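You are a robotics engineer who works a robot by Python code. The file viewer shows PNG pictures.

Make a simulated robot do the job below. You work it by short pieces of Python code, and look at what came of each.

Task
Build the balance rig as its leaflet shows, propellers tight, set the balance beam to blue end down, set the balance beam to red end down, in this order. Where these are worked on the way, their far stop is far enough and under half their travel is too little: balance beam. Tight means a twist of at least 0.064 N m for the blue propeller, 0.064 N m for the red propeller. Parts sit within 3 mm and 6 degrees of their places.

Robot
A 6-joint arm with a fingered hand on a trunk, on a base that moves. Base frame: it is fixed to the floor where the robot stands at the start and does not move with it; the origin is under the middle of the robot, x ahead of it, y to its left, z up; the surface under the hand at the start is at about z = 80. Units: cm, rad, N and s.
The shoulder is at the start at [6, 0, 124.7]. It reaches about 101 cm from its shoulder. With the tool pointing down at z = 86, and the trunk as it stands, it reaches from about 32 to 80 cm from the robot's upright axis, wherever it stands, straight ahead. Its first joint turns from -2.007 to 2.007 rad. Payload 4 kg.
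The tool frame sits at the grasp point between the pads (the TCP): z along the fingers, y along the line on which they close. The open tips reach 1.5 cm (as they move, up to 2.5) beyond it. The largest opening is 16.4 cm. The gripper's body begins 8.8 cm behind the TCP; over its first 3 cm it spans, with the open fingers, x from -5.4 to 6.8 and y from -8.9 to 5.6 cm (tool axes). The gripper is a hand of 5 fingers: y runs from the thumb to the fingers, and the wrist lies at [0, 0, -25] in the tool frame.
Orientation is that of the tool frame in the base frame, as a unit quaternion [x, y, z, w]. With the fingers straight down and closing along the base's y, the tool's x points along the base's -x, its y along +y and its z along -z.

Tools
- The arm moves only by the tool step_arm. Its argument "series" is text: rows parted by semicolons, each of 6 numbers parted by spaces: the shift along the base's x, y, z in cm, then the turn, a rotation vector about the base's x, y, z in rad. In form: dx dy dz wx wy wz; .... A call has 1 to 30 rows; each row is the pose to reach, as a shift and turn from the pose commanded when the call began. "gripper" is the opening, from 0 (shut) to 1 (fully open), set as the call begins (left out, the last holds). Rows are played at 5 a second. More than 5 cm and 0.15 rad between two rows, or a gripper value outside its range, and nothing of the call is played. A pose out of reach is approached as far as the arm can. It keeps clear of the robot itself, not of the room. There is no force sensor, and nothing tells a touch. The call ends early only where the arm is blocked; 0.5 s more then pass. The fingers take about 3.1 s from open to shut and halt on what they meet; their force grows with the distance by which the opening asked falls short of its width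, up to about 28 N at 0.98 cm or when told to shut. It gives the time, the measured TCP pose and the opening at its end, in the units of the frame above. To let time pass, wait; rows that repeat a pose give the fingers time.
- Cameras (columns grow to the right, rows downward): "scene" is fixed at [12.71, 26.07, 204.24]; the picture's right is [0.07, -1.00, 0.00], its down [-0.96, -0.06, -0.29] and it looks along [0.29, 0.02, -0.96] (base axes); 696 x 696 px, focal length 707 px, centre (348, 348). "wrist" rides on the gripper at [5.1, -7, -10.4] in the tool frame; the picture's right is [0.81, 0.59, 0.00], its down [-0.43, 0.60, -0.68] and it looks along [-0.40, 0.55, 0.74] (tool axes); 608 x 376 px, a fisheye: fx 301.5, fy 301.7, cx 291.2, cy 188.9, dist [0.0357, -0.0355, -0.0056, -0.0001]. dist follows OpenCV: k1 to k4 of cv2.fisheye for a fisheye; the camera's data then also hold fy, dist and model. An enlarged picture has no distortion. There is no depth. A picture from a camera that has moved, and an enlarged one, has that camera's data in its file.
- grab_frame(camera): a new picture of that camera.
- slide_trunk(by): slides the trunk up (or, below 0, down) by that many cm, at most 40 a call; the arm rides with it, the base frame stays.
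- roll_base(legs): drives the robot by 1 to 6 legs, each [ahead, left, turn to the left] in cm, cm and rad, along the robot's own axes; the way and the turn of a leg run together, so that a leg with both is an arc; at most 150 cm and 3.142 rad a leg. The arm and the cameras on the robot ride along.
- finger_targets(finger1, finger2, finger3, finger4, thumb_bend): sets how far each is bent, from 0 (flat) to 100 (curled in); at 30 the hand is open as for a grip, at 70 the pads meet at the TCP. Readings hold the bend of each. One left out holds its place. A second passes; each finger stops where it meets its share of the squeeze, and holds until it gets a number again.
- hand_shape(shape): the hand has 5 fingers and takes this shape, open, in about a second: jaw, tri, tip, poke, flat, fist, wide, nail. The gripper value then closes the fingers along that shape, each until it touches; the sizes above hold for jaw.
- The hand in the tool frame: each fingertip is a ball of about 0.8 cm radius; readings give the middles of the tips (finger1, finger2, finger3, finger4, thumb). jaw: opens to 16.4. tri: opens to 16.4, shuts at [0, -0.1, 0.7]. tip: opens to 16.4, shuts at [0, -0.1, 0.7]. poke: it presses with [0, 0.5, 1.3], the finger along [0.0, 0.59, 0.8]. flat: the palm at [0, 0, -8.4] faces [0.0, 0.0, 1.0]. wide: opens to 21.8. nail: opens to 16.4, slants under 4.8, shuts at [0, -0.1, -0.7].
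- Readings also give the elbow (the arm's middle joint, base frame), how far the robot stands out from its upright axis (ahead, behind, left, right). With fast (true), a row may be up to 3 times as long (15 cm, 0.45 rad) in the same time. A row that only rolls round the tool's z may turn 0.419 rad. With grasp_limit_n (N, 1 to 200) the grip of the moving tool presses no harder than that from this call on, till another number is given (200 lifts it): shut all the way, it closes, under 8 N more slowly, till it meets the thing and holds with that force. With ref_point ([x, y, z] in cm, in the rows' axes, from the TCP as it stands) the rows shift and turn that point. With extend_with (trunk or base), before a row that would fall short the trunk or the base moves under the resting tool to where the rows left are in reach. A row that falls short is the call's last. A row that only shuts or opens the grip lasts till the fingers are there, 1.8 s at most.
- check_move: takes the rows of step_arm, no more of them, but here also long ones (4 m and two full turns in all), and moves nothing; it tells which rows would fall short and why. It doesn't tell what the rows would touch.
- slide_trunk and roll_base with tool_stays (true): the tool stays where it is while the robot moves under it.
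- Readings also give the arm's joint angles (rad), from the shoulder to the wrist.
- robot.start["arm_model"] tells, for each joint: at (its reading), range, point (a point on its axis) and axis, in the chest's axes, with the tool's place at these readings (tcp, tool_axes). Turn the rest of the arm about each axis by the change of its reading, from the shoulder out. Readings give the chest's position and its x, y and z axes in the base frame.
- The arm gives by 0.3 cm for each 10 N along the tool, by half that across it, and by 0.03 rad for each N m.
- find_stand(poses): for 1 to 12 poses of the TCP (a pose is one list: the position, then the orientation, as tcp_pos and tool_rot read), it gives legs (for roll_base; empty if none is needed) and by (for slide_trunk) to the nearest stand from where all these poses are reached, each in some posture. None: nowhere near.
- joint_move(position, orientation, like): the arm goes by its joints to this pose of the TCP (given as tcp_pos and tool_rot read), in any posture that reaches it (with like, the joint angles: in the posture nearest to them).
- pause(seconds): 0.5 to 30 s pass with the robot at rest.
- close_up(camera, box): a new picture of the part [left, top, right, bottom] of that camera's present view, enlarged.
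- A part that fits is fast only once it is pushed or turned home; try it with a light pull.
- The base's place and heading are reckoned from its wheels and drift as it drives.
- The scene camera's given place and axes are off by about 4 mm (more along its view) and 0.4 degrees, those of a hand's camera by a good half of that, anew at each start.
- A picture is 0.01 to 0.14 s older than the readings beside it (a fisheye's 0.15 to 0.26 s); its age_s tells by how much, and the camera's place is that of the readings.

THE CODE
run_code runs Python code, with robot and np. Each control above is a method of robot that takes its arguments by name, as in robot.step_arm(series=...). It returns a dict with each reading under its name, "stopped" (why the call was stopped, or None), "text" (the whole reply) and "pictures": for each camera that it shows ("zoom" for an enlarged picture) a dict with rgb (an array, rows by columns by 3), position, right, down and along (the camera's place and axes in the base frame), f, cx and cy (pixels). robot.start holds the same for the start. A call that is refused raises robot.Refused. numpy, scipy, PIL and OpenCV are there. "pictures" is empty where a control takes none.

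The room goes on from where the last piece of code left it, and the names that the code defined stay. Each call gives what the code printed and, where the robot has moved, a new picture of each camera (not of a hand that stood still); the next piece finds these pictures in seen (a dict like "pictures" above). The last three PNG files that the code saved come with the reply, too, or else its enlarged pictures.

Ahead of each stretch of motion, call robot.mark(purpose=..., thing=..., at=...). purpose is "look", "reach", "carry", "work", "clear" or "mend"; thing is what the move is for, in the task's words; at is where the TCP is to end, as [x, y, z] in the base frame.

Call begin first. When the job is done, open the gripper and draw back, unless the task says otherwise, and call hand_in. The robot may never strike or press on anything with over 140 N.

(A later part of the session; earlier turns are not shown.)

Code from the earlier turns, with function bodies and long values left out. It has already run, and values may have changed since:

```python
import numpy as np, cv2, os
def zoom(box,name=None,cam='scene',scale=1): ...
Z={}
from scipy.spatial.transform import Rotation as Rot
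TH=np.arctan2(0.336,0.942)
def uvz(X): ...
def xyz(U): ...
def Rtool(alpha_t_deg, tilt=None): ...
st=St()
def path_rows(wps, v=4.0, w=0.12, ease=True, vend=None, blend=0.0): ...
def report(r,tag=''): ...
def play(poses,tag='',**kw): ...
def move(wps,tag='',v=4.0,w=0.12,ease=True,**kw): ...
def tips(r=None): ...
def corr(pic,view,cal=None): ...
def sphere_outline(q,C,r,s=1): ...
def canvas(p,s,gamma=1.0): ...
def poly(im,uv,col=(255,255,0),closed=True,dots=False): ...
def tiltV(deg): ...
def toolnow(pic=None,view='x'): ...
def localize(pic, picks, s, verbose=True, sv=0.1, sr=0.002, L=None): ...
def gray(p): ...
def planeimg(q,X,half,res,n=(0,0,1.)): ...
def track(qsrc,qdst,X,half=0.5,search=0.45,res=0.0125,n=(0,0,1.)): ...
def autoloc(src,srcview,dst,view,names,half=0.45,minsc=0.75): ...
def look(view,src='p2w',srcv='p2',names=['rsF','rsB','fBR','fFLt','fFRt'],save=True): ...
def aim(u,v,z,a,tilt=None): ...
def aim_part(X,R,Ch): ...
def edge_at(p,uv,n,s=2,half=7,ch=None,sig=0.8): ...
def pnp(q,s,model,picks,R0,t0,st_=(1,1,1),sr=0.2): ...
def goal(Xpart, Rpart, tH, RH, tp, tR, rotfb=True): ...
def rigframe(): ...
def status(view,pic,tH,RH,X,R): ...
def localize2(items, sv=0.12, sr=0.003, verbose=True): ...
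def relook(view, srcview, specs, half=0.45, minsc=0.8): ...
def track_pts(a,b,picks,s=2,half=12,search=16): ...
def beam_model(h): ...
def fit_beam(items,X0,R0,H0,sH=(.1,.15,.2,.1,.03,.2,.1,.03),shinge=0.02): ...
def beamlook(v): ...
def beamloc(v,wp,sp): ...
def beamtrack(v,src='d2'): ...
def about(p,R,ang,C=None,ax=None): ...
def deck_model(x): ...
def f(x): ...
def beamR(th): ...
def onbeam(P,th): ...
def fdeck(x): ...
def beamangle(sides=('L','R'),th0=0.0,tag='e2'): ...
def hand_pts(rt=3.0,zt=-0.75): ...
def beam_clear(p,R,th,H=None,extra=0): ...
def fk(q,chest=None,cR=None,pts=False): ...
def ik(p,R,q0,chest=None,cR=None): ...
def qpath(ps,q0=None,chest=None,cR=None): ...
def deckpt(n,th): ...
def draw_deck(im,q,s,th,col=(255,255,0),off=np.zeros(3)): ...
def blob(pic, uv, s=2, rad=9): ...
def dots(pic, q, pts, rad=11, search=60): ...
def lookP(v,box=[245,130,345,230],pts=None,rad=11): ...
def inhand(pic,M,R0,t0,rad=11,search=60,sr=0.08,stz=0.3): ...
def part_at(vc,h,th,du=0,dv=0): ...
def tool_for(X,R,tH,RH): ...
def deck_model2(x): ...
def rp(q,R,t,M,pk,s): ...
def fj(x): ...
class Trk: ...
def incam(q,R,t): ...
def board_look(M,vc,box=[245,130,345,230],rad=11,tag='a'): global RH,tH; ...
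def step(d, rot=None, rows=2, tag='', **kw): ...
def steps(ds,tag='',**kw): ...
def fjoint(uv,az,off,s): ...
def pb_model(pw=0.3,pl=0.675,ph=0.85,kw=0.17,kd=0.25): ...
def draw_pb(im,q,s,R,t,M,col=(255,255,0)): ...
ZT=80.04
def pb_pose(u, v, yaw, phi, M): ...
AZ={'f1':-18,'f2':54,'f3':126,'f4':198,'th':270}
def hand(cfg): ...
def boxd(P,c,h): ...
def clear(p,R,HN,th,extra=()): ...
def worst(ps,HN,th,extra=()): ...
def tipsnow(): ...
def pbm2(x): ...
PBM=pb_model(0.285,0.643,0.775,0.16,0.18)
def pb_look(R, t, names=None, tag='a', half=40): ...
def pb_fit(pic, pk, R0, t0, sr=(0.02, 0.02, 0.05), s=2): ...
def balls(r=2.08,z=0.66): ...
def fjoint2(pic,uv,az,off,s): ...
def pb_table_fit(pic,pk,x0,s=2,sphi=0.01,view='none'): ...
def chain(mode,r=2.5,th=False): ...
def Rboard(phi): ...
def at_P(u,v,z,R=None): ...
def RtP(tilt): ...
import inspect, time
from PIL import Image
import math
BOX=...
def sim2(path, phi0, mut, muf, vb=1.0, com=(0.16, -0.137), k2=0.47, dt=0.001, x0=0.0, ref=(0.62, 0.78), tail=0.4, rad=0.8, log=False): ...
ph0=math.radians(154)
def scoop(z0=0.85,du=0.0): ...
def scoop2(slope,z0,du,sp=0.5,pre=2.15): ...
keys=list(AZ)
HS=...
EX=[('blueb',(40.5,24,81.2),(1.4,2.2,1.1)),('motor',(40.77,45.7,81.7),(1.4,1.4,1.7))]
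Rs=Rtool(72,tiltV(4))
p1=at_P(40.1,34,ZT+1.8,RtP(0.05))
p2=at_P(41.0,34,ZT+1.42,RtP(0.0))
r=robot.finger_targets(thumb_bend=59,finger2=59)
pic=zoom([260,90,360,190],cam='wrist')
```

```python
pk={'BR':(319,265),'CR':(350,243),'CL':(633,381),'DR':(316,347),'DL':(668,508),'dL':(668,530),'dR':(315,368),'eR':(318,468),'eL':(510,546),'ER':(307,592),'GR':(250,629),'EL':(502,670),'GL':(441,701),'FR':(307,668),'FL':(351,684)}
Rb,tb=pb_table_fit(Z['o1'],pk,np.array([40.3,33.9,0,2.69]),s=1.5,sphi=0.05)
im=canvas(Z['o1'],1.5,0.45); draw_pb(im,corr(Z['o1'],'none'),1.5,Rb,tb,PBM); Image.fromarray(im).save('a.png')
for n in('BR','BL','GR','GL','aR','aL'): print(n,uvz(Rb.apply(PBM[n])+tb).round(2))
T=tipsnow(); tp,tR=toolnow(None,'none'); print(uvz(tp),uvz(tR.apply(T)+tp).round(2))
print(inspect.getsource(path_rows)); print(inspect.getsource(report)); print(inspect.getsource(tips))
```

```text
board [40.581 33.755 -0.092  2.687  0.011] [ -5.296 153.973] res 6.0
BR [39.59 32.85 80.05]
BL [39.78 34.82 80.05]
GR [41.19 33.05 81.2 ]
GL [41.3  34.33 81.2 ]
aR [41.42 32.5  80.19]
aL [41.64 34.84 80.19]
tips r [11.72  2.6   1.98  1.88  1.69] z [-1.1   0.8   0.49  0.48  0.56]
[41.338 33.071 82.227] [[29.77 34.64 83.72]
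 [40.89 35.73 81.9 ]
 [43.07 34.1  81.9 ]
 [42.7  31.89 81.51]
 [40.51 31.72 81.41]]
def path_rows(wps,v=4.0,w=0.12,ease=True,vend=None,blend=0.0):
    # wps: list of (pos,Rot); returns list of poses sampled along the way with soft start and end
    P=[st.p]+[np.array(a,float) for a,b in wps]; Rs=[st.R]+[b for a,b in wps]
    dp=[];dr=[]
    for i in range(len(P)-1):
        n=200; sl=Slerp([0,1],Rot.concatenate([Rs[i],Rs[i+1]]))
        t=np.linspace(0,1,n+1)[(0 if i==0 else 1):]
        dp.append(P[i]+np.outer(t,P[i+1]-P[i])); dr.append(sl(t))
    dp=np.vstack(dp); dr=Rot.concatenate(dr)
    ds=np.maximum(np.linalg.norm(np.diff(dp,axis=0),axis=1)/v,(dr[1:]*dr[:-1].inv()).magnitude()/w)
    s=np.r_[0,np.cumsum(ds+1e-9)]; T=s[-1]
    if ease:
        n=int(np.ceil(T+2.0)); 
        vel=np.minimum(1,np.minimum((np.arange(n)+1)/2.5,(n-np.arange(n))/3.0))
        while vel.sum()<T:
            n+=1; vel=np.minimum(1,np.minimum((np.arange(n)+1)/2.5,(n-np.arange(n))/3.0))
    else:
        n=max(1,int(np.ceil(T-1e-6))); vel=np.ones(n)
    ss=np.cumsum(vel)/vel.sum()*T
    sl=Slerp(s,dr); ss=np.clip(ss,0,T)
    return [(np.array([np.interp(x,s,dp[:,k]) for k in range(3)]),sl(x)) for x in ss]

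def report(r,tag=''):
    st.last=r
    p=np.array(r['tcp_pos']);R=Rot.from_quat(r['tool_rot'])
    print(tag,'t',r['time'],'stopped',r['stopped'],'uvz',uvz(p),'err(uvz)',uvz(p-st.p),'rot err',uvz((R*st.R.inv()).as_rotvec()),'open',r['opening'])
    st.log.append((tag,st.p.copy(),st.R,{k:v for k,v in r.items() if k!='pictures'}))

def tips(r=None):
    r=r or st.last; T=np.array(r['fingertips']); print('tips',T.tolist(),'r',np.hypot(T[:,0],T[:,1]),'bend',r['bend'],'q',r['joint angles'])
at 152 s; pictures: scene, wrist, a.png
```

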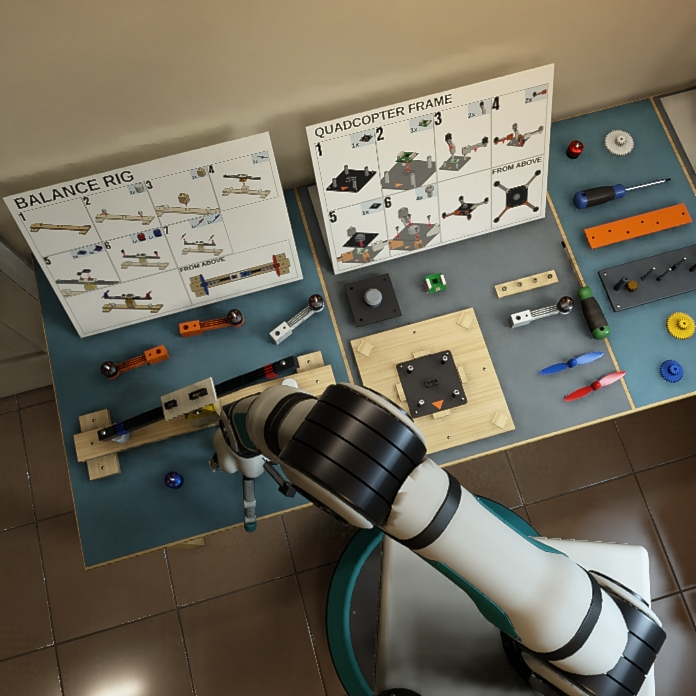

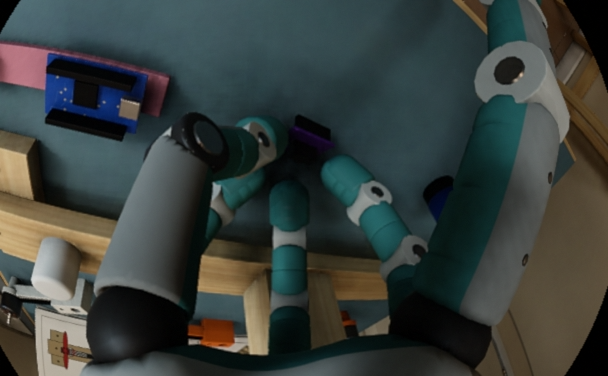

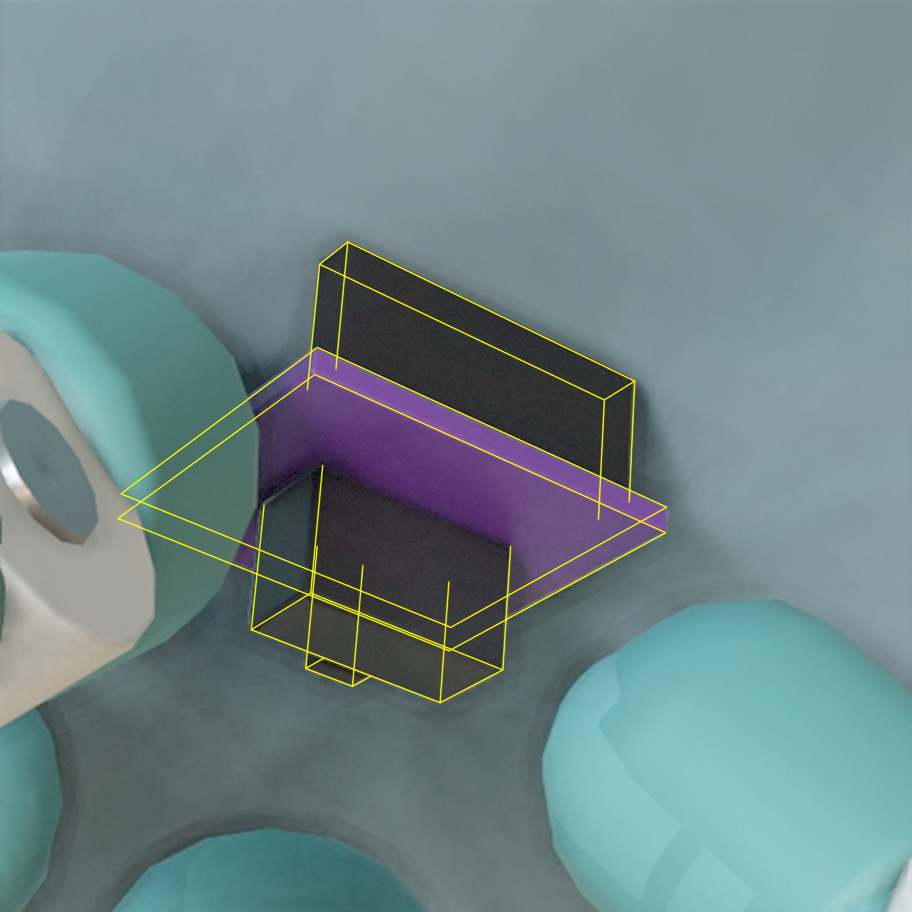

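```python
print(st.last['bend'])
yb=-0.092; EXb=Rot.from_rotvec([0,0,TH+yb]).apply([1,0,0]); EYb=Rot.from_rotvec([0,0,TH+yb]).apply([0,1,0])
Bm=Rb.apply([0.62,0,0.78])+tb; Bm[2]=ZT
Rs=Rtool(72+np.degrees(yb),Rot.from_rotvec(EYb*np.radians(3)))
mid=np.array([np.cos(np.radians(162)),np.sin(np.radians(162)),0])*1.7*np.cos(np.radians(36))+[0,0,0.62]
def at_ball(d,h,lat=0,R=None): R=R or Rs; return (Bm+EXb*d+EYb*lat+[0,0,h]-R.apply(mid),R)
ps=at_ball(2.7,0.85); print(uvz(ps[0]),clear(ps[0],ps[1],HS,-0.358,EX))
robot.mark(purpose='mend',thing='purple board',at=list(map(float,ps[0])))
r=play([(st.p+EXb*0.1,st.R)],'a',grasp_limit_n=200)
r=robot.finger_targets(thumb_bend=58,finger2=58,finger3=65.5,finger4=65.5); report(r); print(r['bend']); T=tipsnow()
```

```text
[7.0, 60.0, 64.0, 64.0, 66.0]
[41.039 33.713 81.581] {'beam': (2.5, 'lobe'), 'deck': (2.5, 'body'), 'sock': (4.0, 'lobe'), 'pegs': (9.3, 'body'), 'post': (1.2, 'f3'), 'plank': (2.1, 'f3'), 'feet': (9.3, 'f4'), 'stops': (6.4, 'f4'), 'blueb': (2.4, 'th'), 'motor': (4.2, 'f2')}
a t 152.5 stopped None uvz [41.249 33.223 82.2  ] err(uvz) [-0.221  0.056  0.182] rot err [-0.002  0.003 -0.002] open 9.74
 t 153.4 stopped None uvz [41.249 33.223 82.21 ] err(uvz) [-0.221  0.056  0.192] rot err [-0.002  0.003 -0.002] open 9.73
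[7.0, 57.0, 65.0, 65.0, 57.0]
tips r [11.72  3.52  1.81  1.75  3.35] z [-1.1   0.57  0.57  0.4   0.59]
at 153 s; pictures: scene, wrist
```

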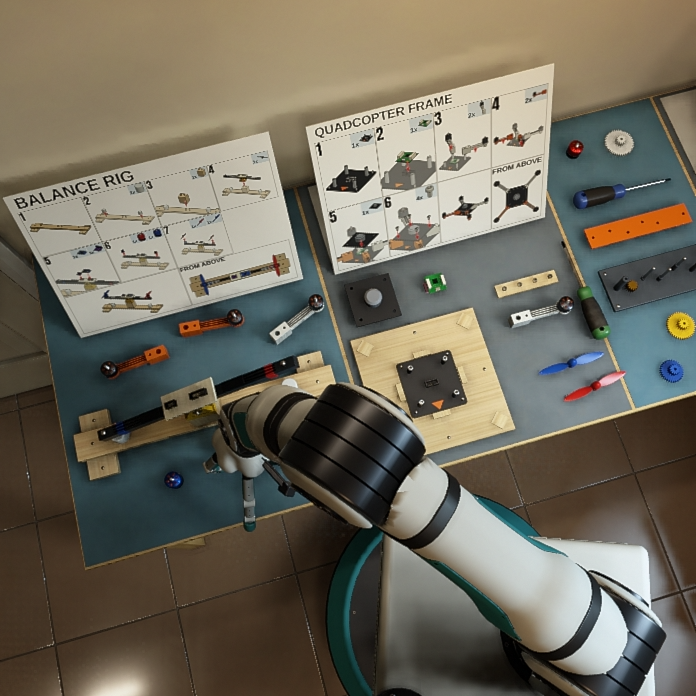

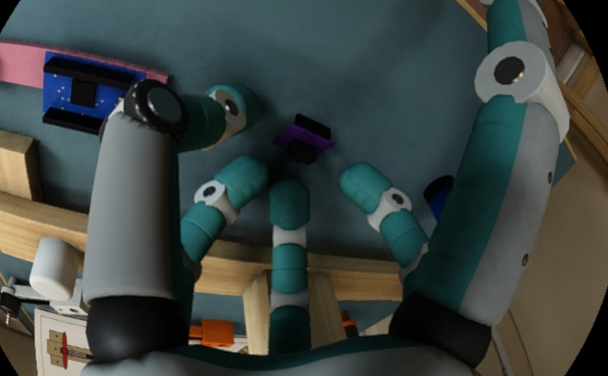

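```python
r=move([at_ball(2.75,0.62)],'pre',v=0.6,w=0.08)
w=robot.grab_frame(camera='wrist')['pictures']['wrist']
pic=zoom([225,95,355,225],cam='wrist'); Z['o2']=pic
tp,tR=toolnow(pic,'none')
im=canvas(pic,1.5,0.45); q=corr(pic,'none'); draw_pb(im,q,1.5,Rb,tb,PBM)
for az in(126,198):
    C=tp+tR.apply([1.75*np.cos(np.radians(az)),1.75*np.sin(np.radians(az)),0.6]); poly(im,sphere_outline(q,C,0.8,1.5),(255,0,0)); print('ball d,lat,h',np.round([(C-Bm)@EXb,(C-Bm)@EYb,C[2]-ZT],2))
Image.fromarray(im).save('a.png'); print(uvz(tp-st.p)); T=tipsnow()
```

```text
pre t 155.4 stopped None uvz [41.05  33.708 81.61 ] err(uvz) [-0.038 -0.     0.259] rot err [-0.005 -0.005 -0.   ] open 9.72
ball d,lat,h [2.84 1.08 0.81]
ball d,lat,h [ 2.84 -0.97  0.82]
[0.052 0.056 0.174]
tips r [11.71  3.49  1.71  1.81  3.46] z [-1.14  0.51  0.48  0.48  0.51]
at 155 s; pictures: scene, wrist, a.png
```

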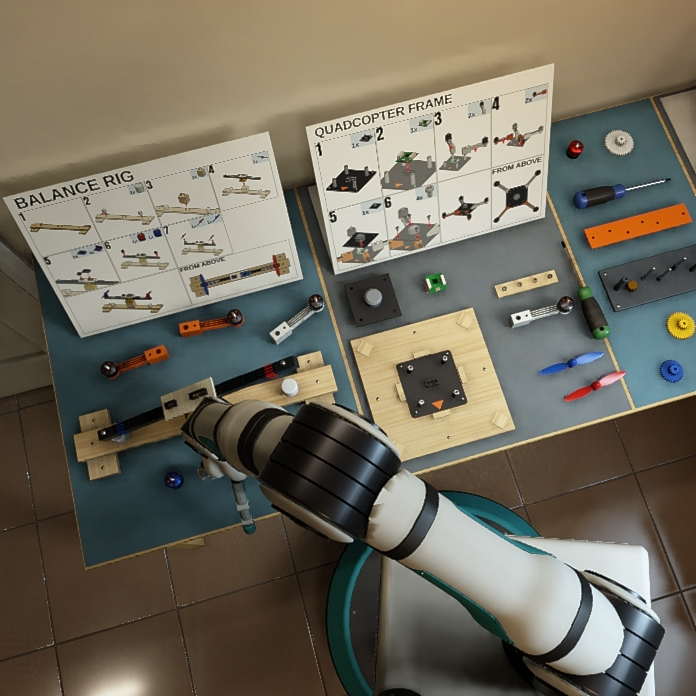

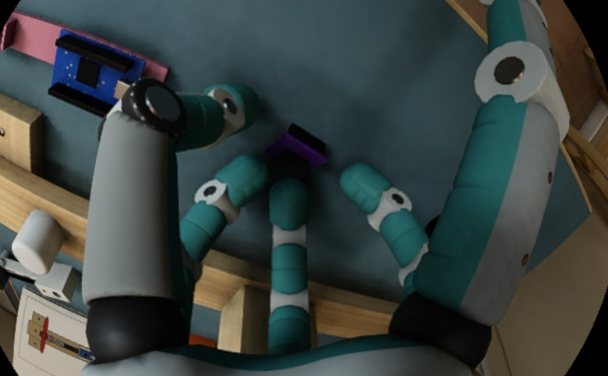

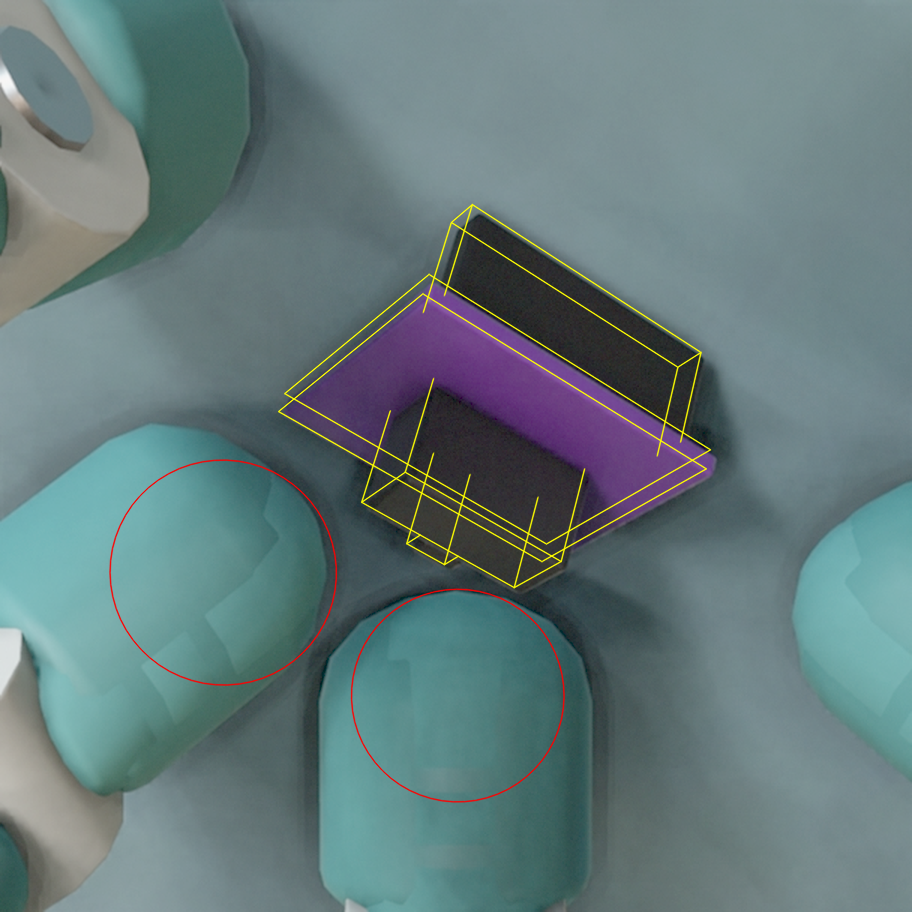

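```python
rows=[at_ball(d,h,-0.04) for d,h in [(2.45,0.62),(1.95,0.7),(1.15,1.3),(0.35,1.82),(-0.45,2.3),(-1.05,2.5),(-1.7,2.68),(-2.2,2.85),(-2.4,3.3)]]
robot.mark(purpose='mend',thing='purple board',at=list(map(float,rows[-1][0])))
r=play(rows,'scoop')
w=robot.grab_frame(camera='wrist')['pictures']['wrist']
pic=zoom([215,85,375,245],cam='wrist'); Z['o3']=pic
Image.fromarray(canvas(pic,1.5,0.45)).save('a_raw.png')
```

```text
scoop t 157.5 stopped None uvz [35.975 34.361 84.22 ] err(uvz) [0.018 0.22  0.189] rot err [-0.003 -0.003 -0.   ] open 9.72
at 157 s; pictures: scene, wrist, a_raw.png
```

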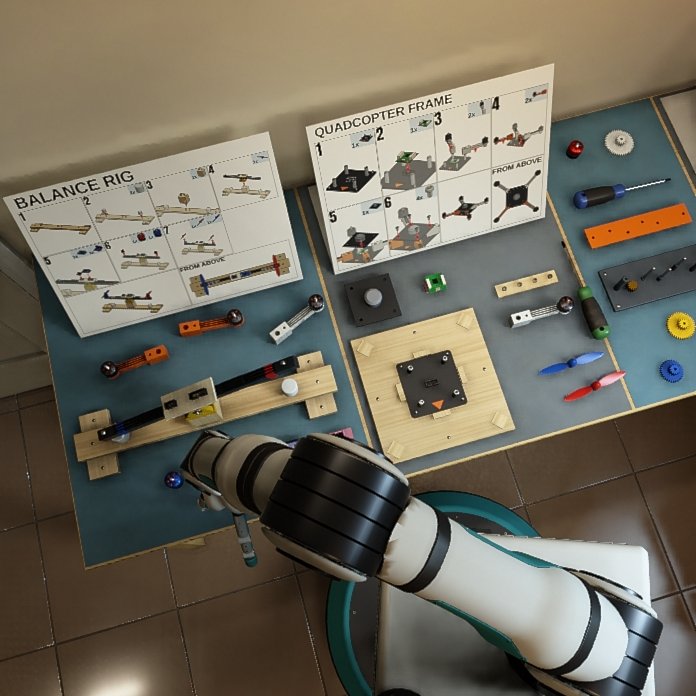

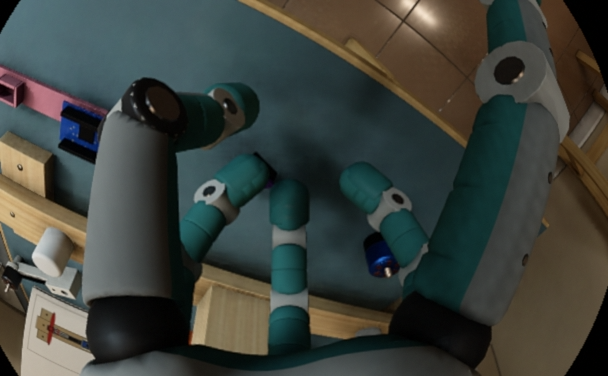

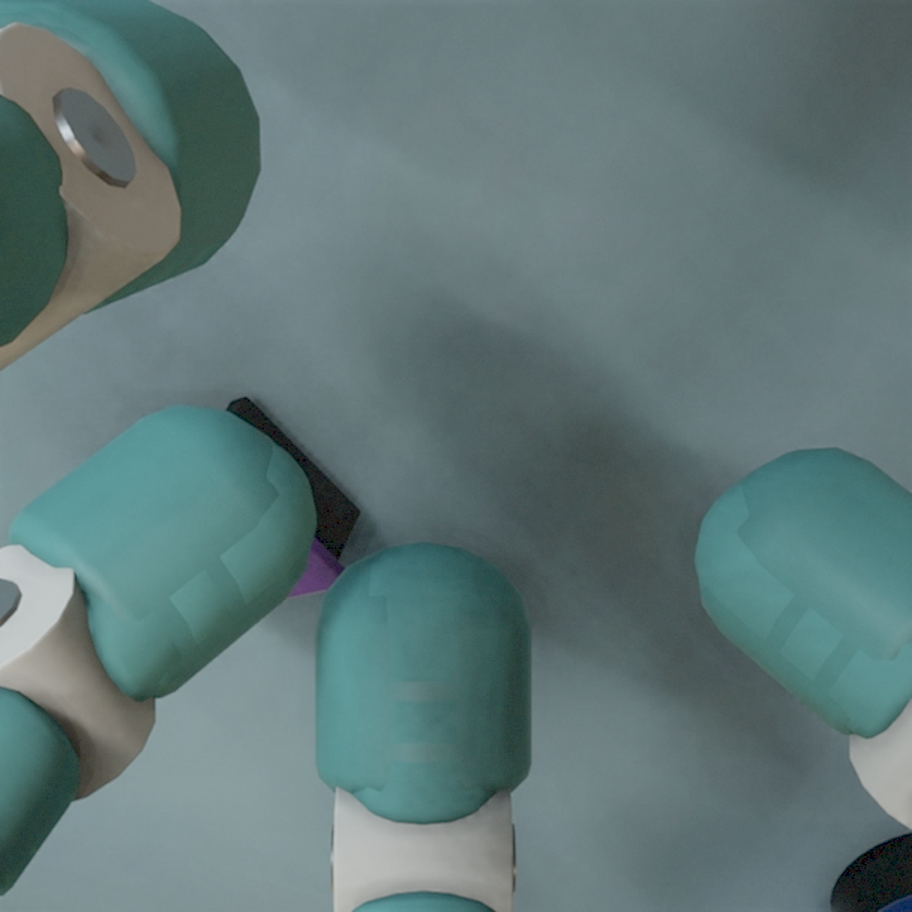

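```python
pk={'BR':(227,409),'CR':(247,397),'CL':(360,513),'dL':(342,572)}
Rb,tb=pb_table_fit(Z['o3'],pk,np.array([39.3,33.9,-0.2,2.687]),s=1.5,sphi=0.002)
im=canvas(Z['o3'],1.5,0.45); draw_pb(im,corr(Z['o3'],'none'),1.5,Rb,tb,PBM); Image.fromarray(im).save('a.png')
for n in('BR','BL','GR','GL','aR','aL'): print(n,uvz(Rb.apply(PBM[n])+tb).round(2))
```

```text
board [39.656 33.864 -0.395  2.687 -0.017] [-22.611 153.955] res 13.5
BR [38.45 33.3  80.02]
BL [39.21 35.12 80.02]
GR [40.02 33.01 81.17]
GL [40.52 34.2  81.17]
aR [40.08 32.41 80.17]
aL [40.99 34.58 80.17]
at 157 s; pictures: a.png
```

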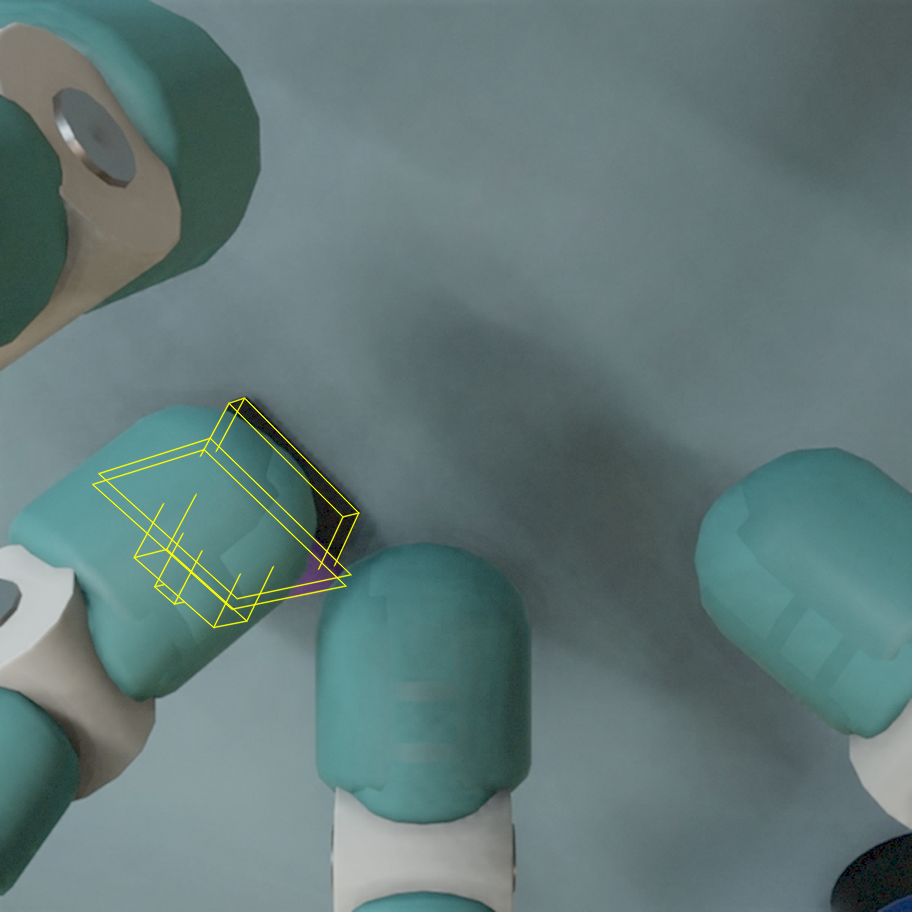

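```python
def sim3(path,phi0,mut,muf,vb=0.0,com=(0.16,-0.137),k2=0.47,dt=0.001,ref=(0.62,0.78),tail=0.3,rad=0.8,log=False,m=0.004,K=2000.,mb=10.,its=25):
    V=[(x-com[0],z-com[1]) for b in BOX for x in b[:2] for z in b[2:4]]
    c,s=math.cos(phi0),math.sin(phi0); ph=phi0
    Z=-min(s*x+c*z for x,z in V); X=-(c*(ref[0]-com[0])-s*(ref[1]-com[1])); vx=vz=w=0.0
    P=np.array(path,float); T=P[-1,0]+tail; out=[]; Fm=0; vm=0
    k=K/m; cd=2*math.sqrt(k*mb); me=mb+cd*dt+k*dt*dt; bx,bz=P[0,1:]; ux=uz=0.0; warm={}
    ts=np.arange(int(T/dt)+2)*dt; CX=np.interp(ts,P[:,0],P[:,1]).tolist(); CZ=np.interp(ts,P[:,0],P[:,2]).tolist()
    for i in range(int(T/dt)):
        ux=(mb*ux+dt*k*(CX[i+1]-bx)+cd*(CX[i+1]-CX[i]))/me; uz=(mb*uz+dt*k*(CZ[i+1]-bz)+cd*(CZ[i+1]-CZ[i]))/me
        c,s=math.cos(ph),math.sin(ph); vz-=981*dt; C=[]
        for j,(x,z) in enumerate(V):
            rx,rz=c*x-s*z,s*x+c*z
            if Z+rz<0.03: C.append([rx,rz,0.0,1.0,Z+rz,mut,0.0,0.0,0.0,j])
        lx=c*(bx-X)+s*(bz-Z)+com[0]; lz=-s*(bx-X)+c*(bz-Z)+com[1]
        for j,b in enumerate(BOX):
            off=max(0,vb-(b[4] or 1.175))
            if off>=rad: continue
            re=math.sqrt(rad*rad-off*off); qx=min(max(lx,b[0]),b[1]); qz=min(max(lz,b[2]),b[3]); d=math.hypot(qx-lx,qz-lz)
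            if 1e-6<d<re+0.03:
                nx,nz=(qx-lx)/d,(qz-lz)/d; x,z=qx-com[0],qz-com[1]
                C.append([c*x-s*z,s*x+c*z,c*nx-s*nz,s*nx+c*nz,d-re,muf*rad/re,1/me,0.0,0.0,100+j])
        for q in C:
            if q[9] in warm:
                ln,lt=warm[q[9]]; q[7],q[8]=ln,lt; jx=ln*q[2]-lt*q[3]; jz=ln*q[3]+lt*q[2]
                vx+=jx; vz+=jz; w+=(q[0]*jz-q[1]*jx)/k2; ux-=jx*q[6]; uz-=jz*q[6]
        for it in range(its):
            for q in C:
                rx,rz,nx,nz,g,mu,ib,ln,lt,_=q; a=rx*nz-rz*nx; f=1.0 if ib else 0.0
                vn=(vx-f*ux)*nx+(vz-f*uz)*nz+w*a; tgt=-g/dt if g>0 else -g*0.05/dt
                l2=max(0,ln+(tgt-vn)/(1+a*a/k2+ib)); dl=l2-ln; q[7]=l2; vx+=dl*nx; vz+=dl*nz; w+=dl*a/k2; ux-=dl*nx*ib; uz-=dl*nz*ib
                tx,tz=-nz,nx; a=rx*tz-rz*tx; vt=(vx-f*ux)*tx+(vz-f*uz)*tz+w*a
                l3=min(max(lt-vt/(1+a*a/k2+ib),-mu*l2),mu*l2); dl=l3-lt; q[8]=l3; vx+=dl*tx; vz+=dl*tz; w+=dl*a/k2; ux-=dl*tx*ib; uz-=dl*tz*ib
        warm={q[9]:(q[7],q[8]) for q in C}
        F=sum(q[7] for q in C if q[6])/dt*m/100; Fm=max(Fm,F); vm=max(vm,math.hypot(vx,vz))
        X+=vx*dt; Z+=vz*dt; ph+=w*dt; bx+=ux*dt; bz+=uz*dt
        if log and i%100==0: out.append((round(i*dt,1),round(float(bx),2),round(float(bz),2),round(math.degrees(ph)),round(float(X),2),round(float(F),1)))
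    return (round(math.degrees(ph)),round(float(X),1),round(float(Fm)),round(float(vm)))+((out,) if log else ())
def pdrag(du=0,dz=0):
    P=[(0.0,2.1),(0.0,1.55),(-0.45,1.52),(-0.9,1.42),(-1.2,1.15),(-1.4,0.9),(-1.9,0.85),(-2.8,0.85),(-3.8,0.9)]
    return [(0.2*i,a+du,max(0.82,b+dz)) for i,(a,b) in enumerate(P)]
t0=time.time(); print(sim3(pdrag(),ph0,0.3,0.6,log=True)); print(time.time()-t0)
for mut,muf in ((0.2,0.6),(0.3,0.6),(0.3,1.0),(0.5,0.6),(0.6,1.0)):
    print(mut,muf,[sim3(pdrag(du,dz),ph0,mut,muf) for du,dz in((0,0),(-0.2,0),(0.2,0),(0,0.15),(0,-0.15))])
```

```text
(312, -1.2, 5, 11, [(0.0, 0.0, 2.1, 154, 0.82, 0.0), (0.1, 0.0, 1.82, 154, 0.82, 0.0), (0.2, 0.0, 1.8, 154, 0.82, 5.1), (0.3, -0.26, 1.79, 169, 0.63, 5.0), (0.4, -0.44, 1.73, 180, 0.48, 4.5), (0.5, -0.67, 1.69, 188, 0.36, 4.4), (0.6, -0.92, 1.6, 196, 0.2, 3.8), (0.7, -1.1, 1.51, 203, 0.07, 4.8), (0.8, -1.2, 1.15, 224, 0.08, 0.0), (0.9, -1.3, 1.02, 229, -0.03, 0.0), (1.0, -1.4, 0.9, 234, -0.13, 0.0), (1.1, -1.65, 0.87, 241, -0.26, 0.0), (1.2, -1.9, 0.85, 248, -0.39, 0.0), (1.3, -2.35, 0.85, 277, -0.74, 0.0), (1.4, -2.8, 0.85, 297, -1.01, 0.0), (1.5, -3.31, 0.88, 312, -1.25, 0.0), (1.6, -3.8, 0.9, 312, -1.25, 0.0), (1.7, -3.8, 0.9, 312, -1.25, 0.0), (1.8, -3.8, 0.9, 312, -1.25, 0.0)])
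0.6799356937408447
0.2 0.6 [(154, 1.2, 6, 25), (154, 1.0, 4, 25), (165, -2.8, 20, 5), (312, -1.3, 2, 13), (312, 0.0, 10, 22)]
0.3 0.6 [(312, -1.2, 5, 11), (312, -1.5, 4, 11), (165, -2.7, 21, 5), (312, -1.5, 3, 12), (312, -0.2, 8, 14)]
0.3 1.0 [(312, -1.2, 5, 11), (312, -1.6, 4, 11), (165, -2.7, 19, 5), (312, -1.5, 3, 12), (312, -0.8, 8, 10)]
0.5 0.6 [(312, -1.4, 6, 11), (312, -1.6, 4, 11), (312, -1.2, 10, 11), (312, -1.5, 4, 12), (312, -1.2, 8, 10)]
0.6 1.0 [(312, -1.7, 6, 11), (312, -1.7, 4, 11), (312, -1.6, 9, 11), (312, -1.7, 4, 12), (312, -1.6, 8, 10)]
at 157 s; pictures: none, as the robot has not moved
```

```python
yb=-0.395; EXb=Rot.from_rotvec([0,0,TH+yb]).apply([1,0,0]); EYb=Rot.from_rotvec([0,0,TH+yb]).apply([0,1,0])
Bm=Rb.apply([0.62,0,0.78])+tb; Bm[2]=ZT
Rs=Rtool(72+np.degrees(yb),Rot.from_rotvec(EYb*np.radians(-7)))
r1=2.4; mid=np.array([r1*np.cos(np.radians(-18)),r1*np.sin(np.radians(-18)),0.6])
HS=hand({'f1':('jaw',2.4),'f2':('jaw',3.45),'f3':('jaw',2.6),'f4':('jaw',2.6),'th':('jaw',3.45,True)})
ps=at_ball(-0.07,2.15); print(uvz(ps[0]),clear(ps[0],ps[1],HS,-0.358,EX))
robot.mark(purpose='mend',thing='purple board',at=list(map(float,ps[0])))
r=robot.finger_targets(finger1=62,finger3=61.5,finger4=61.5); report(r); print(r['bend'])
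r=move([at_ball(-0.5,3.1),ps],'pre',v=1.5,w=0.1); print(r['bend']); T=tipsnow()
w=robot.grab_frame(camera='wrist')['pictures']['wrist']
pic=zoom([260,90,370,200],cam='wrist'); Z['o4']=pic
tp,tR=toolnow(pic,'none')
im=canvas(pic,1.5,0.45); Image.fromarray(im).save('a_raw.png'); q=corr(pic,'none'); draw_pb(im,q,1.5,Rb,tb,PBM)
C=tp+tR.apply(mid); poly(im,sphere_outline(q,C,0.8,1.5),(255,0,0)); print('ball d,lat,h',np.round([(C-Bm)@EXb,(C-Bm)@EYb,C[2]-ZT],2))
Image.fromarray(im).save('a.png'); print(uvz(tp-st.p))
```

```text
[40.893 33.348 83.078] {'beam': (4.0, 'f3'), 'deck': (3.8, 'lobe'), 'sock': (5.3, 'f3'), 'pegs': (11.1, 'lobe'), 'post': (1.0, 'f3'), 'plank': (2.3, 'f3'), 'feet': (8.7, 'f4'), 'stops': (6.7, 'f4'), 'blueb': (3.1, 'f4'), 'motor': (4.4, 'f2')}
 t 158.7 stopped None uvz [35.947 34.371 84.23 ] err(uvz) [-0.01   0.23   0.199] rot err [-0.003 -0.003 -0.   ] open 5.21
[40.0, 57.0, 61.0, 61.0, 57.0]
pre t 160.4 stopped None uvz [40.9   33.316 83.26 ] err(uvz) [ 0.007 -0.032  0.182] rot err [-0.006  0.002  0.002] open 2.12
[62.0, 57.0, 61.0, 61.0, 57.0]
tips r [2.4  3.47 2.62 2.62 3.49] z [0.49 0.55 0.55 0.54 0.55]
ball d,lat,h [-0.1  -0.02  2.34]
[-0.031 -0.     0.187]
at 160 s; pictures: scene, wrist, a_raw.png, a.png
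```

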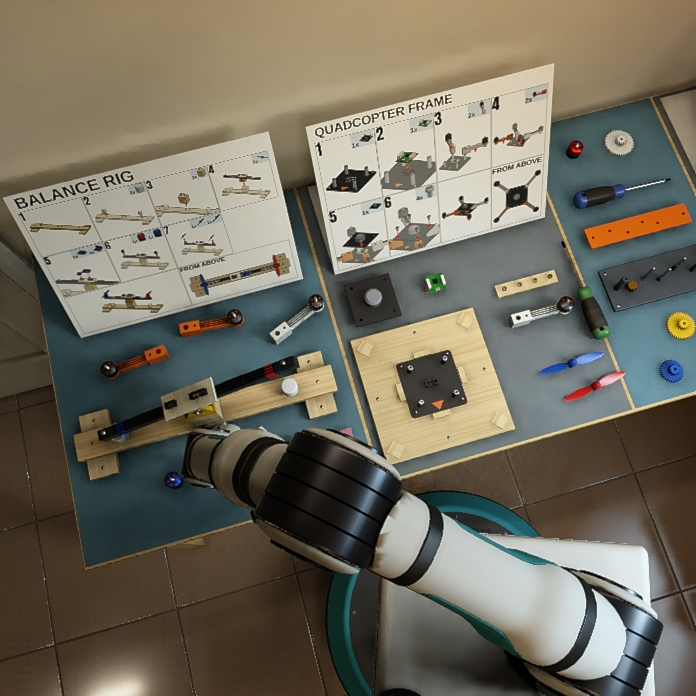

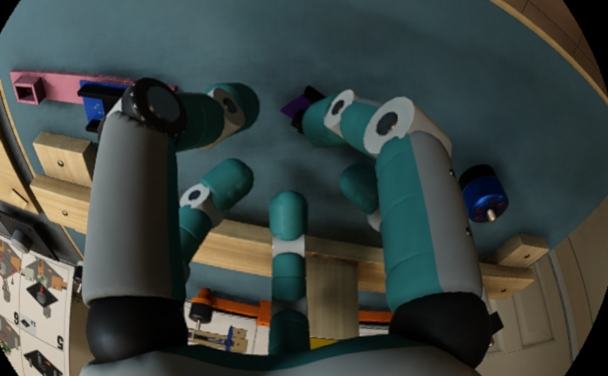

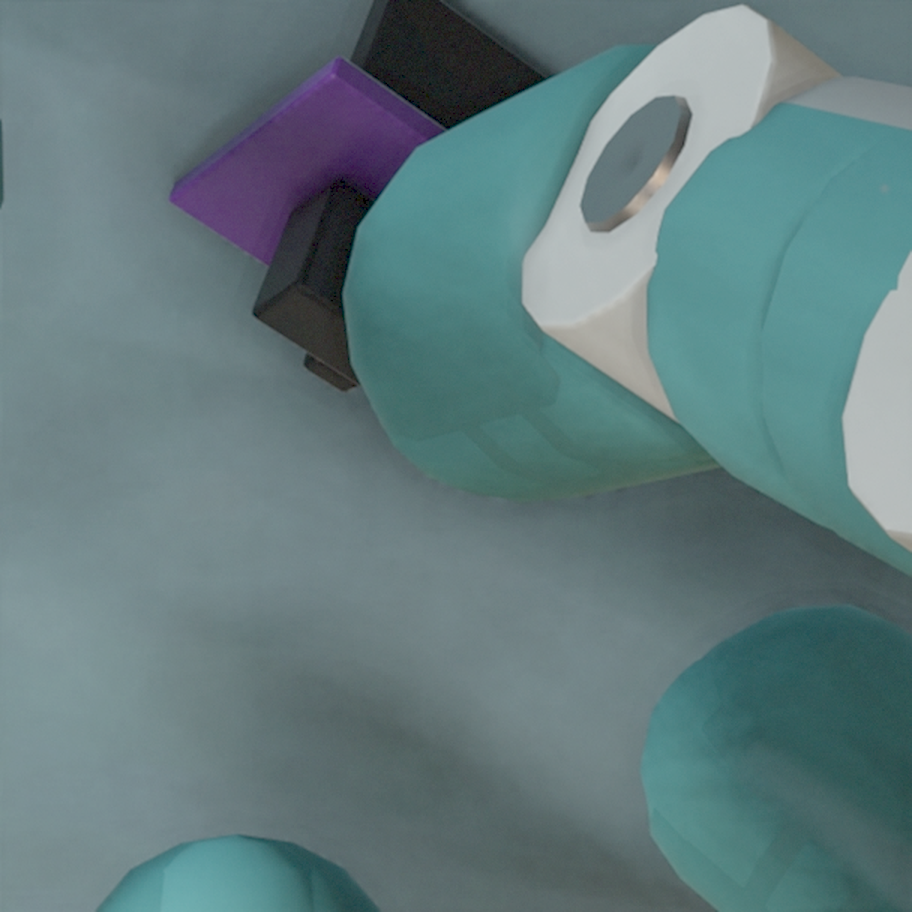

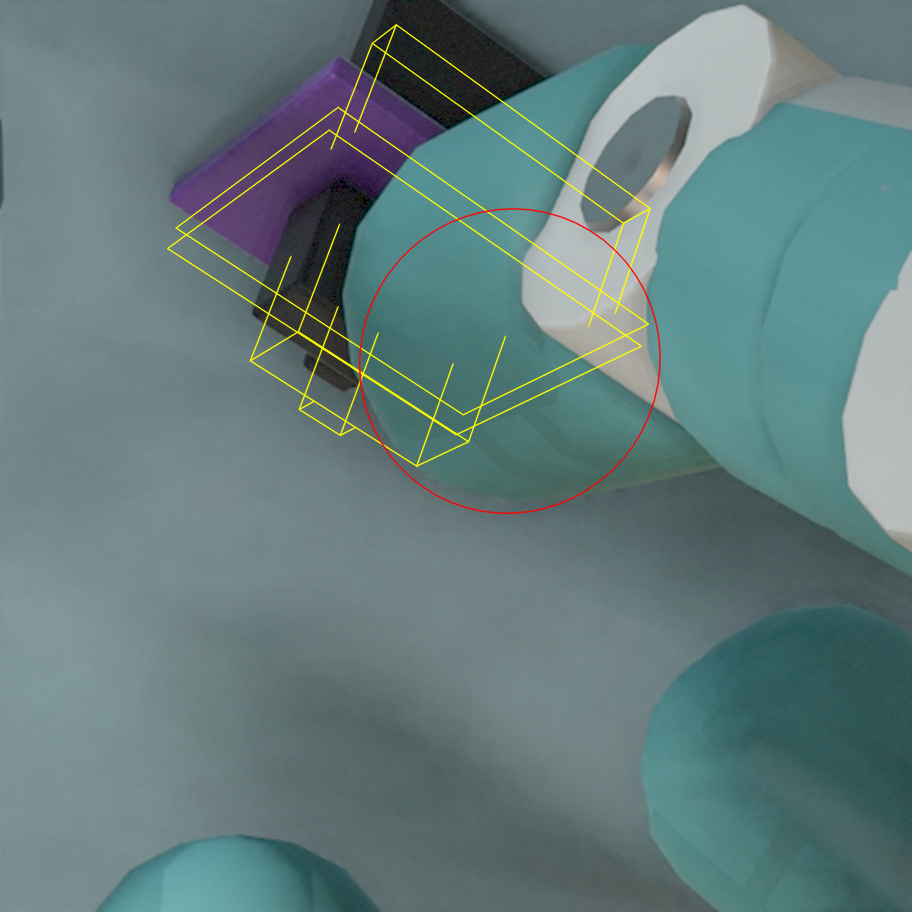

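```python
pk={'DR':(338,57),'dR':(331,76),'AR':(176,182),'aR':(170,200),'GR':(253,314),'ER':(299,286),'eR':(335,181),'FR':(304,363),'FL':(343,391),'gR':(293,210)}
Rb,tb=pb_table_fit(Z['o4'],pk,np.array([39.5,33.8,-0.39,2.687]),s=1.5,sphi=0.004)
im=canvas(Z['o4'],1.5,0.45); draw_pb(im,corr(Z['o4'],'none'),1.5,Rb,tb,PBM); Image.fromarray(im).save('a.png')
Bm2=Rb.apply([0.62,0,0.78])+tb; print((Bm2-Bm)@EXb,(Bm2-Bm)@EYb,Bm2[2]-ZT)
```

```text
board [39.38  33.805 -0.389  2.684 -0.096] [-22.263 153.81 ] res 6.5
-0.23399225845712768 -0.16636048741992973 -0.09020411297288433
at 160 s; pictures: a.png
```

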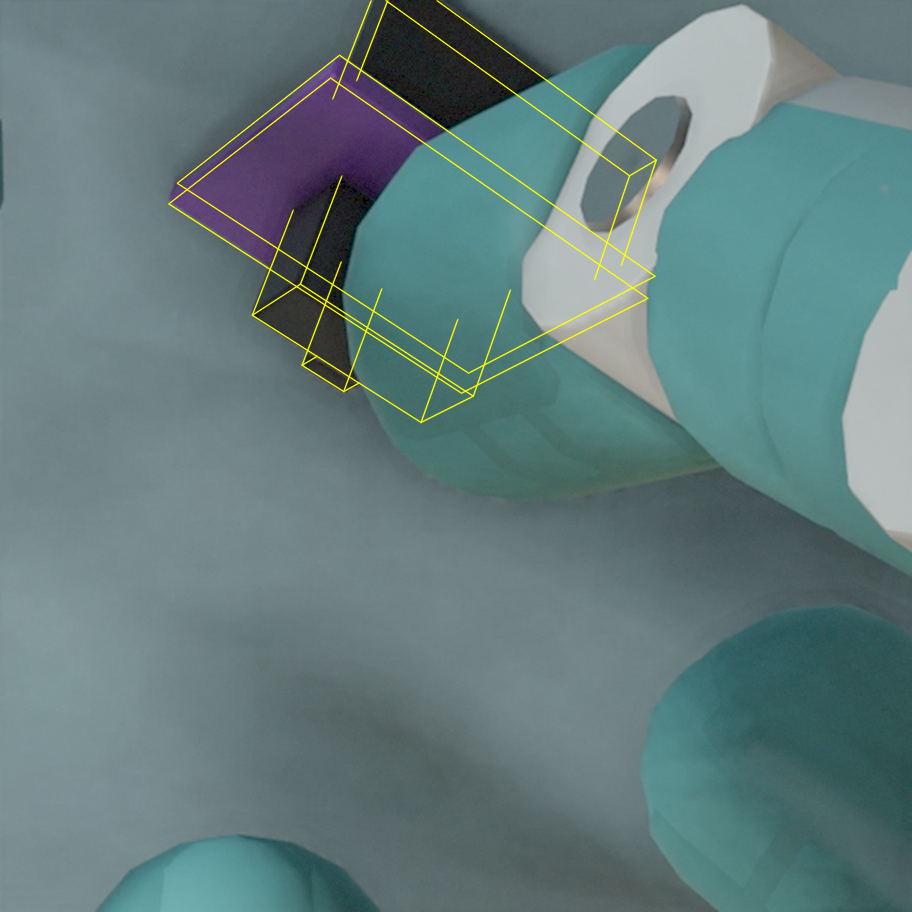

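```python
Bm=Bm-0.26*EXb-0.19*EYb
rows=[at_ball(d,h) for d,h in [(-0.08,2.0),(-0.08,1.65),(-0.08,1.35),(-0.1,1.35),(-0.4,1.33),(-0.7,1.3),(-1.0,1.25)]]
r=play(rows,'drag')
pic=zoom([260,80,370,190],cam='wrist'); Z['o5']=pic
tp,tR=toolnow(pic,'none'); C=tp+tR.apply(mid); print('ball d,lat,h',np.round([(C-Bm)@EXb,(C-Bm)@EYb,C[2]-ZT],2)); T=tipsnow()
Image.fromarray(canvas(pic,1.5,0.45)).save('a_raw.png')
```

```text
drag t 162.3 stopped None uvz [39.599 33.716 82.81 ] err(uvz) [-0.122  0.086  0.632] rot err [-0.003  0.003  0.002] open 2.03
ball d,lat,h [-0.96  0.01  1.74]
tips r [2.39 3.4  2.63 2.6  3.56] z [0.39 0.55 0.55 0.54 0.55]
at 162 s; pictures: scene, wrist, a_raw.png
```

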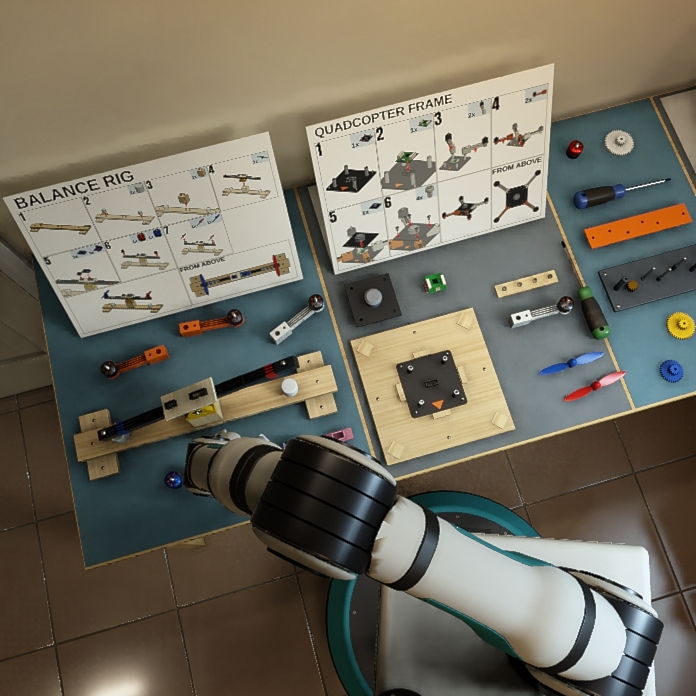

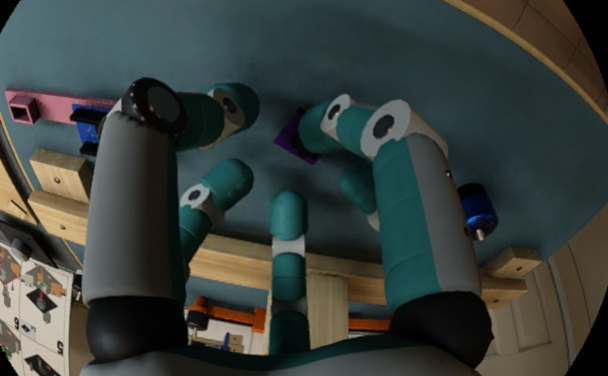

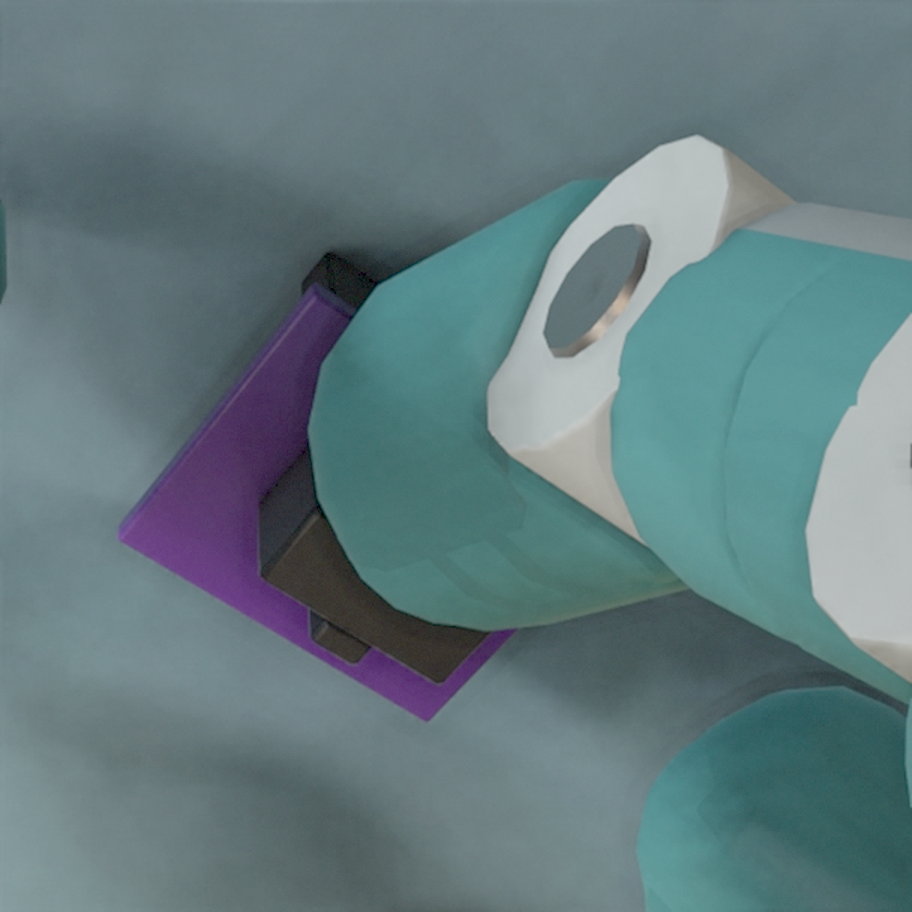

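```python
pk={'DR':(314,283),'dR':(312,292),'AR':(119,530),'aR':(120,540),'aL':(428,721),'GR':(261,576),'GL':(441,683),'FR':(313,641),'FL':(353,665),'gR':(259,507),'CR':(328,252),'BR':(303,283)}
Rb,tb=pb_table_fit(Z['o5'],pk,np.array([39.0,33.9,-0.39,3.3]),s=1.5,sphi=0.5)
im=canvas(Z['o5'],1.5,0.45); q=corr(Z['o5'],'none'); draw_pb(im,q,1.5,Rb,tb,PBM); 
C=tp+tR.apply(mid-[0,0,0.15]); poly(im,sphere_outline(q,C,0.8,1.5),(255,0,0)); Image.fromarray(im).save('a.png')
Cm=Rb.apply([0.88,0,0.78])+tb; print('C',(Cm-Bm)@EXb,(Cm-Bm)@EYb,Cm[2]-ZT,'ball in board',Rb.inv().apply(C-tb))
```

```text
board [38.864 34.082 -0.385  3.283  0.047] [-22.06  188.111] res 3.9
C -0.41709641100299 0.07954438726398255 0.04690094469600581 ball in board [ 1.176 -0.06  -1.122]
at 162 s; pictures: a.png
```

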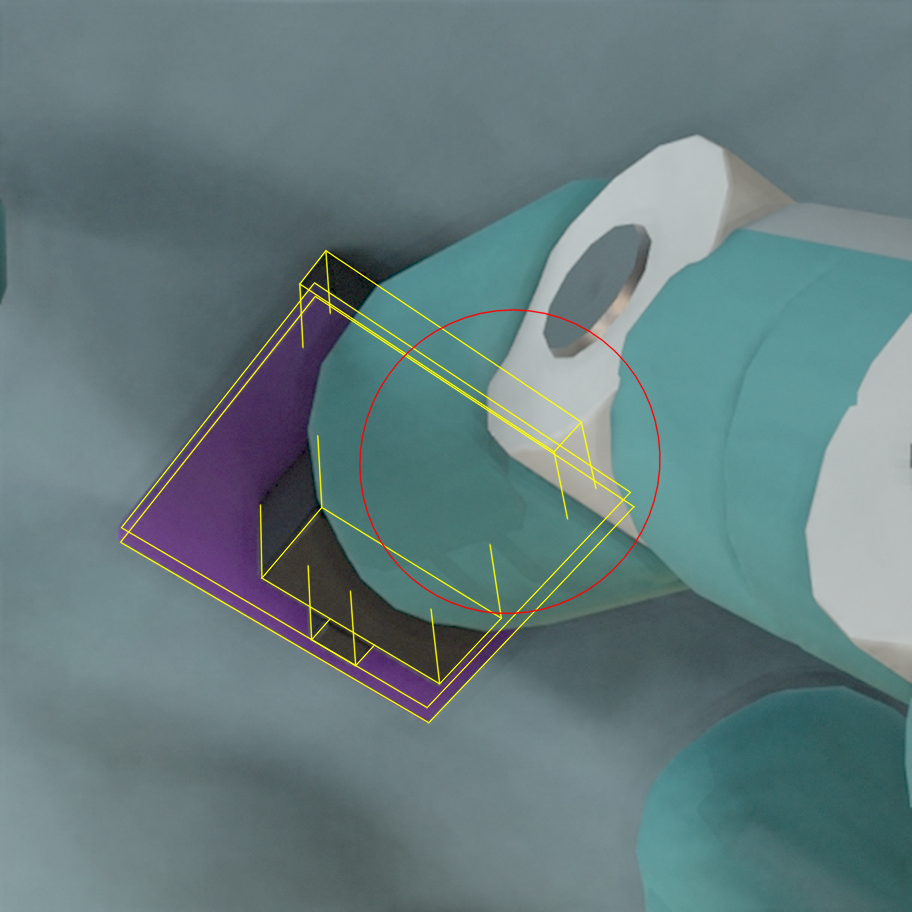

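```python
rows=[at_ball(d,h,0.03) for d,h in [(-1.25,1.25),(-1.45,1.15),(-1.65,0.88),(-1.85,0.65),(-2.3,0.6),(-3.0,0.62),(-3.6,0.95),(-3.85,1.7),(-3.7,2.6)]]
robot.mark(purpose='mend',thing='purple board',at=list(map(float,rows[-1][0])))
r=play(rows,'roll')
pic=zoom([240,90,350,200],cam='wrist'); Z['o6']=pic
tp,tR=toolnow(pic,'none'); C=tp+tR.apply(mid); print('ball d,lat,h',np.round([(C-Bm)@EXb,(C-Bm)@EYb,C[2]-ZT],2)); T=tipsnow()
Image.fromarray(canvas(pic,1.5,0.45)).save('a_raw.png')
```

```text
roll t 164.6 stopped None uvz [36.941 34.717 83.71 ] err(uvz) [-0.3    0.02   0.182] rot err [-0.006  0.002  0.002] open 2.1
ball d,lat,h [-4.04 -0.    2.81]
tips r [2.5  3.43 2.64 2.65 3.53] z [0.53 0.5  0.49 0.49 0.5 ]
at 165 s; pictures: scene, wrist, a_raw.png
```

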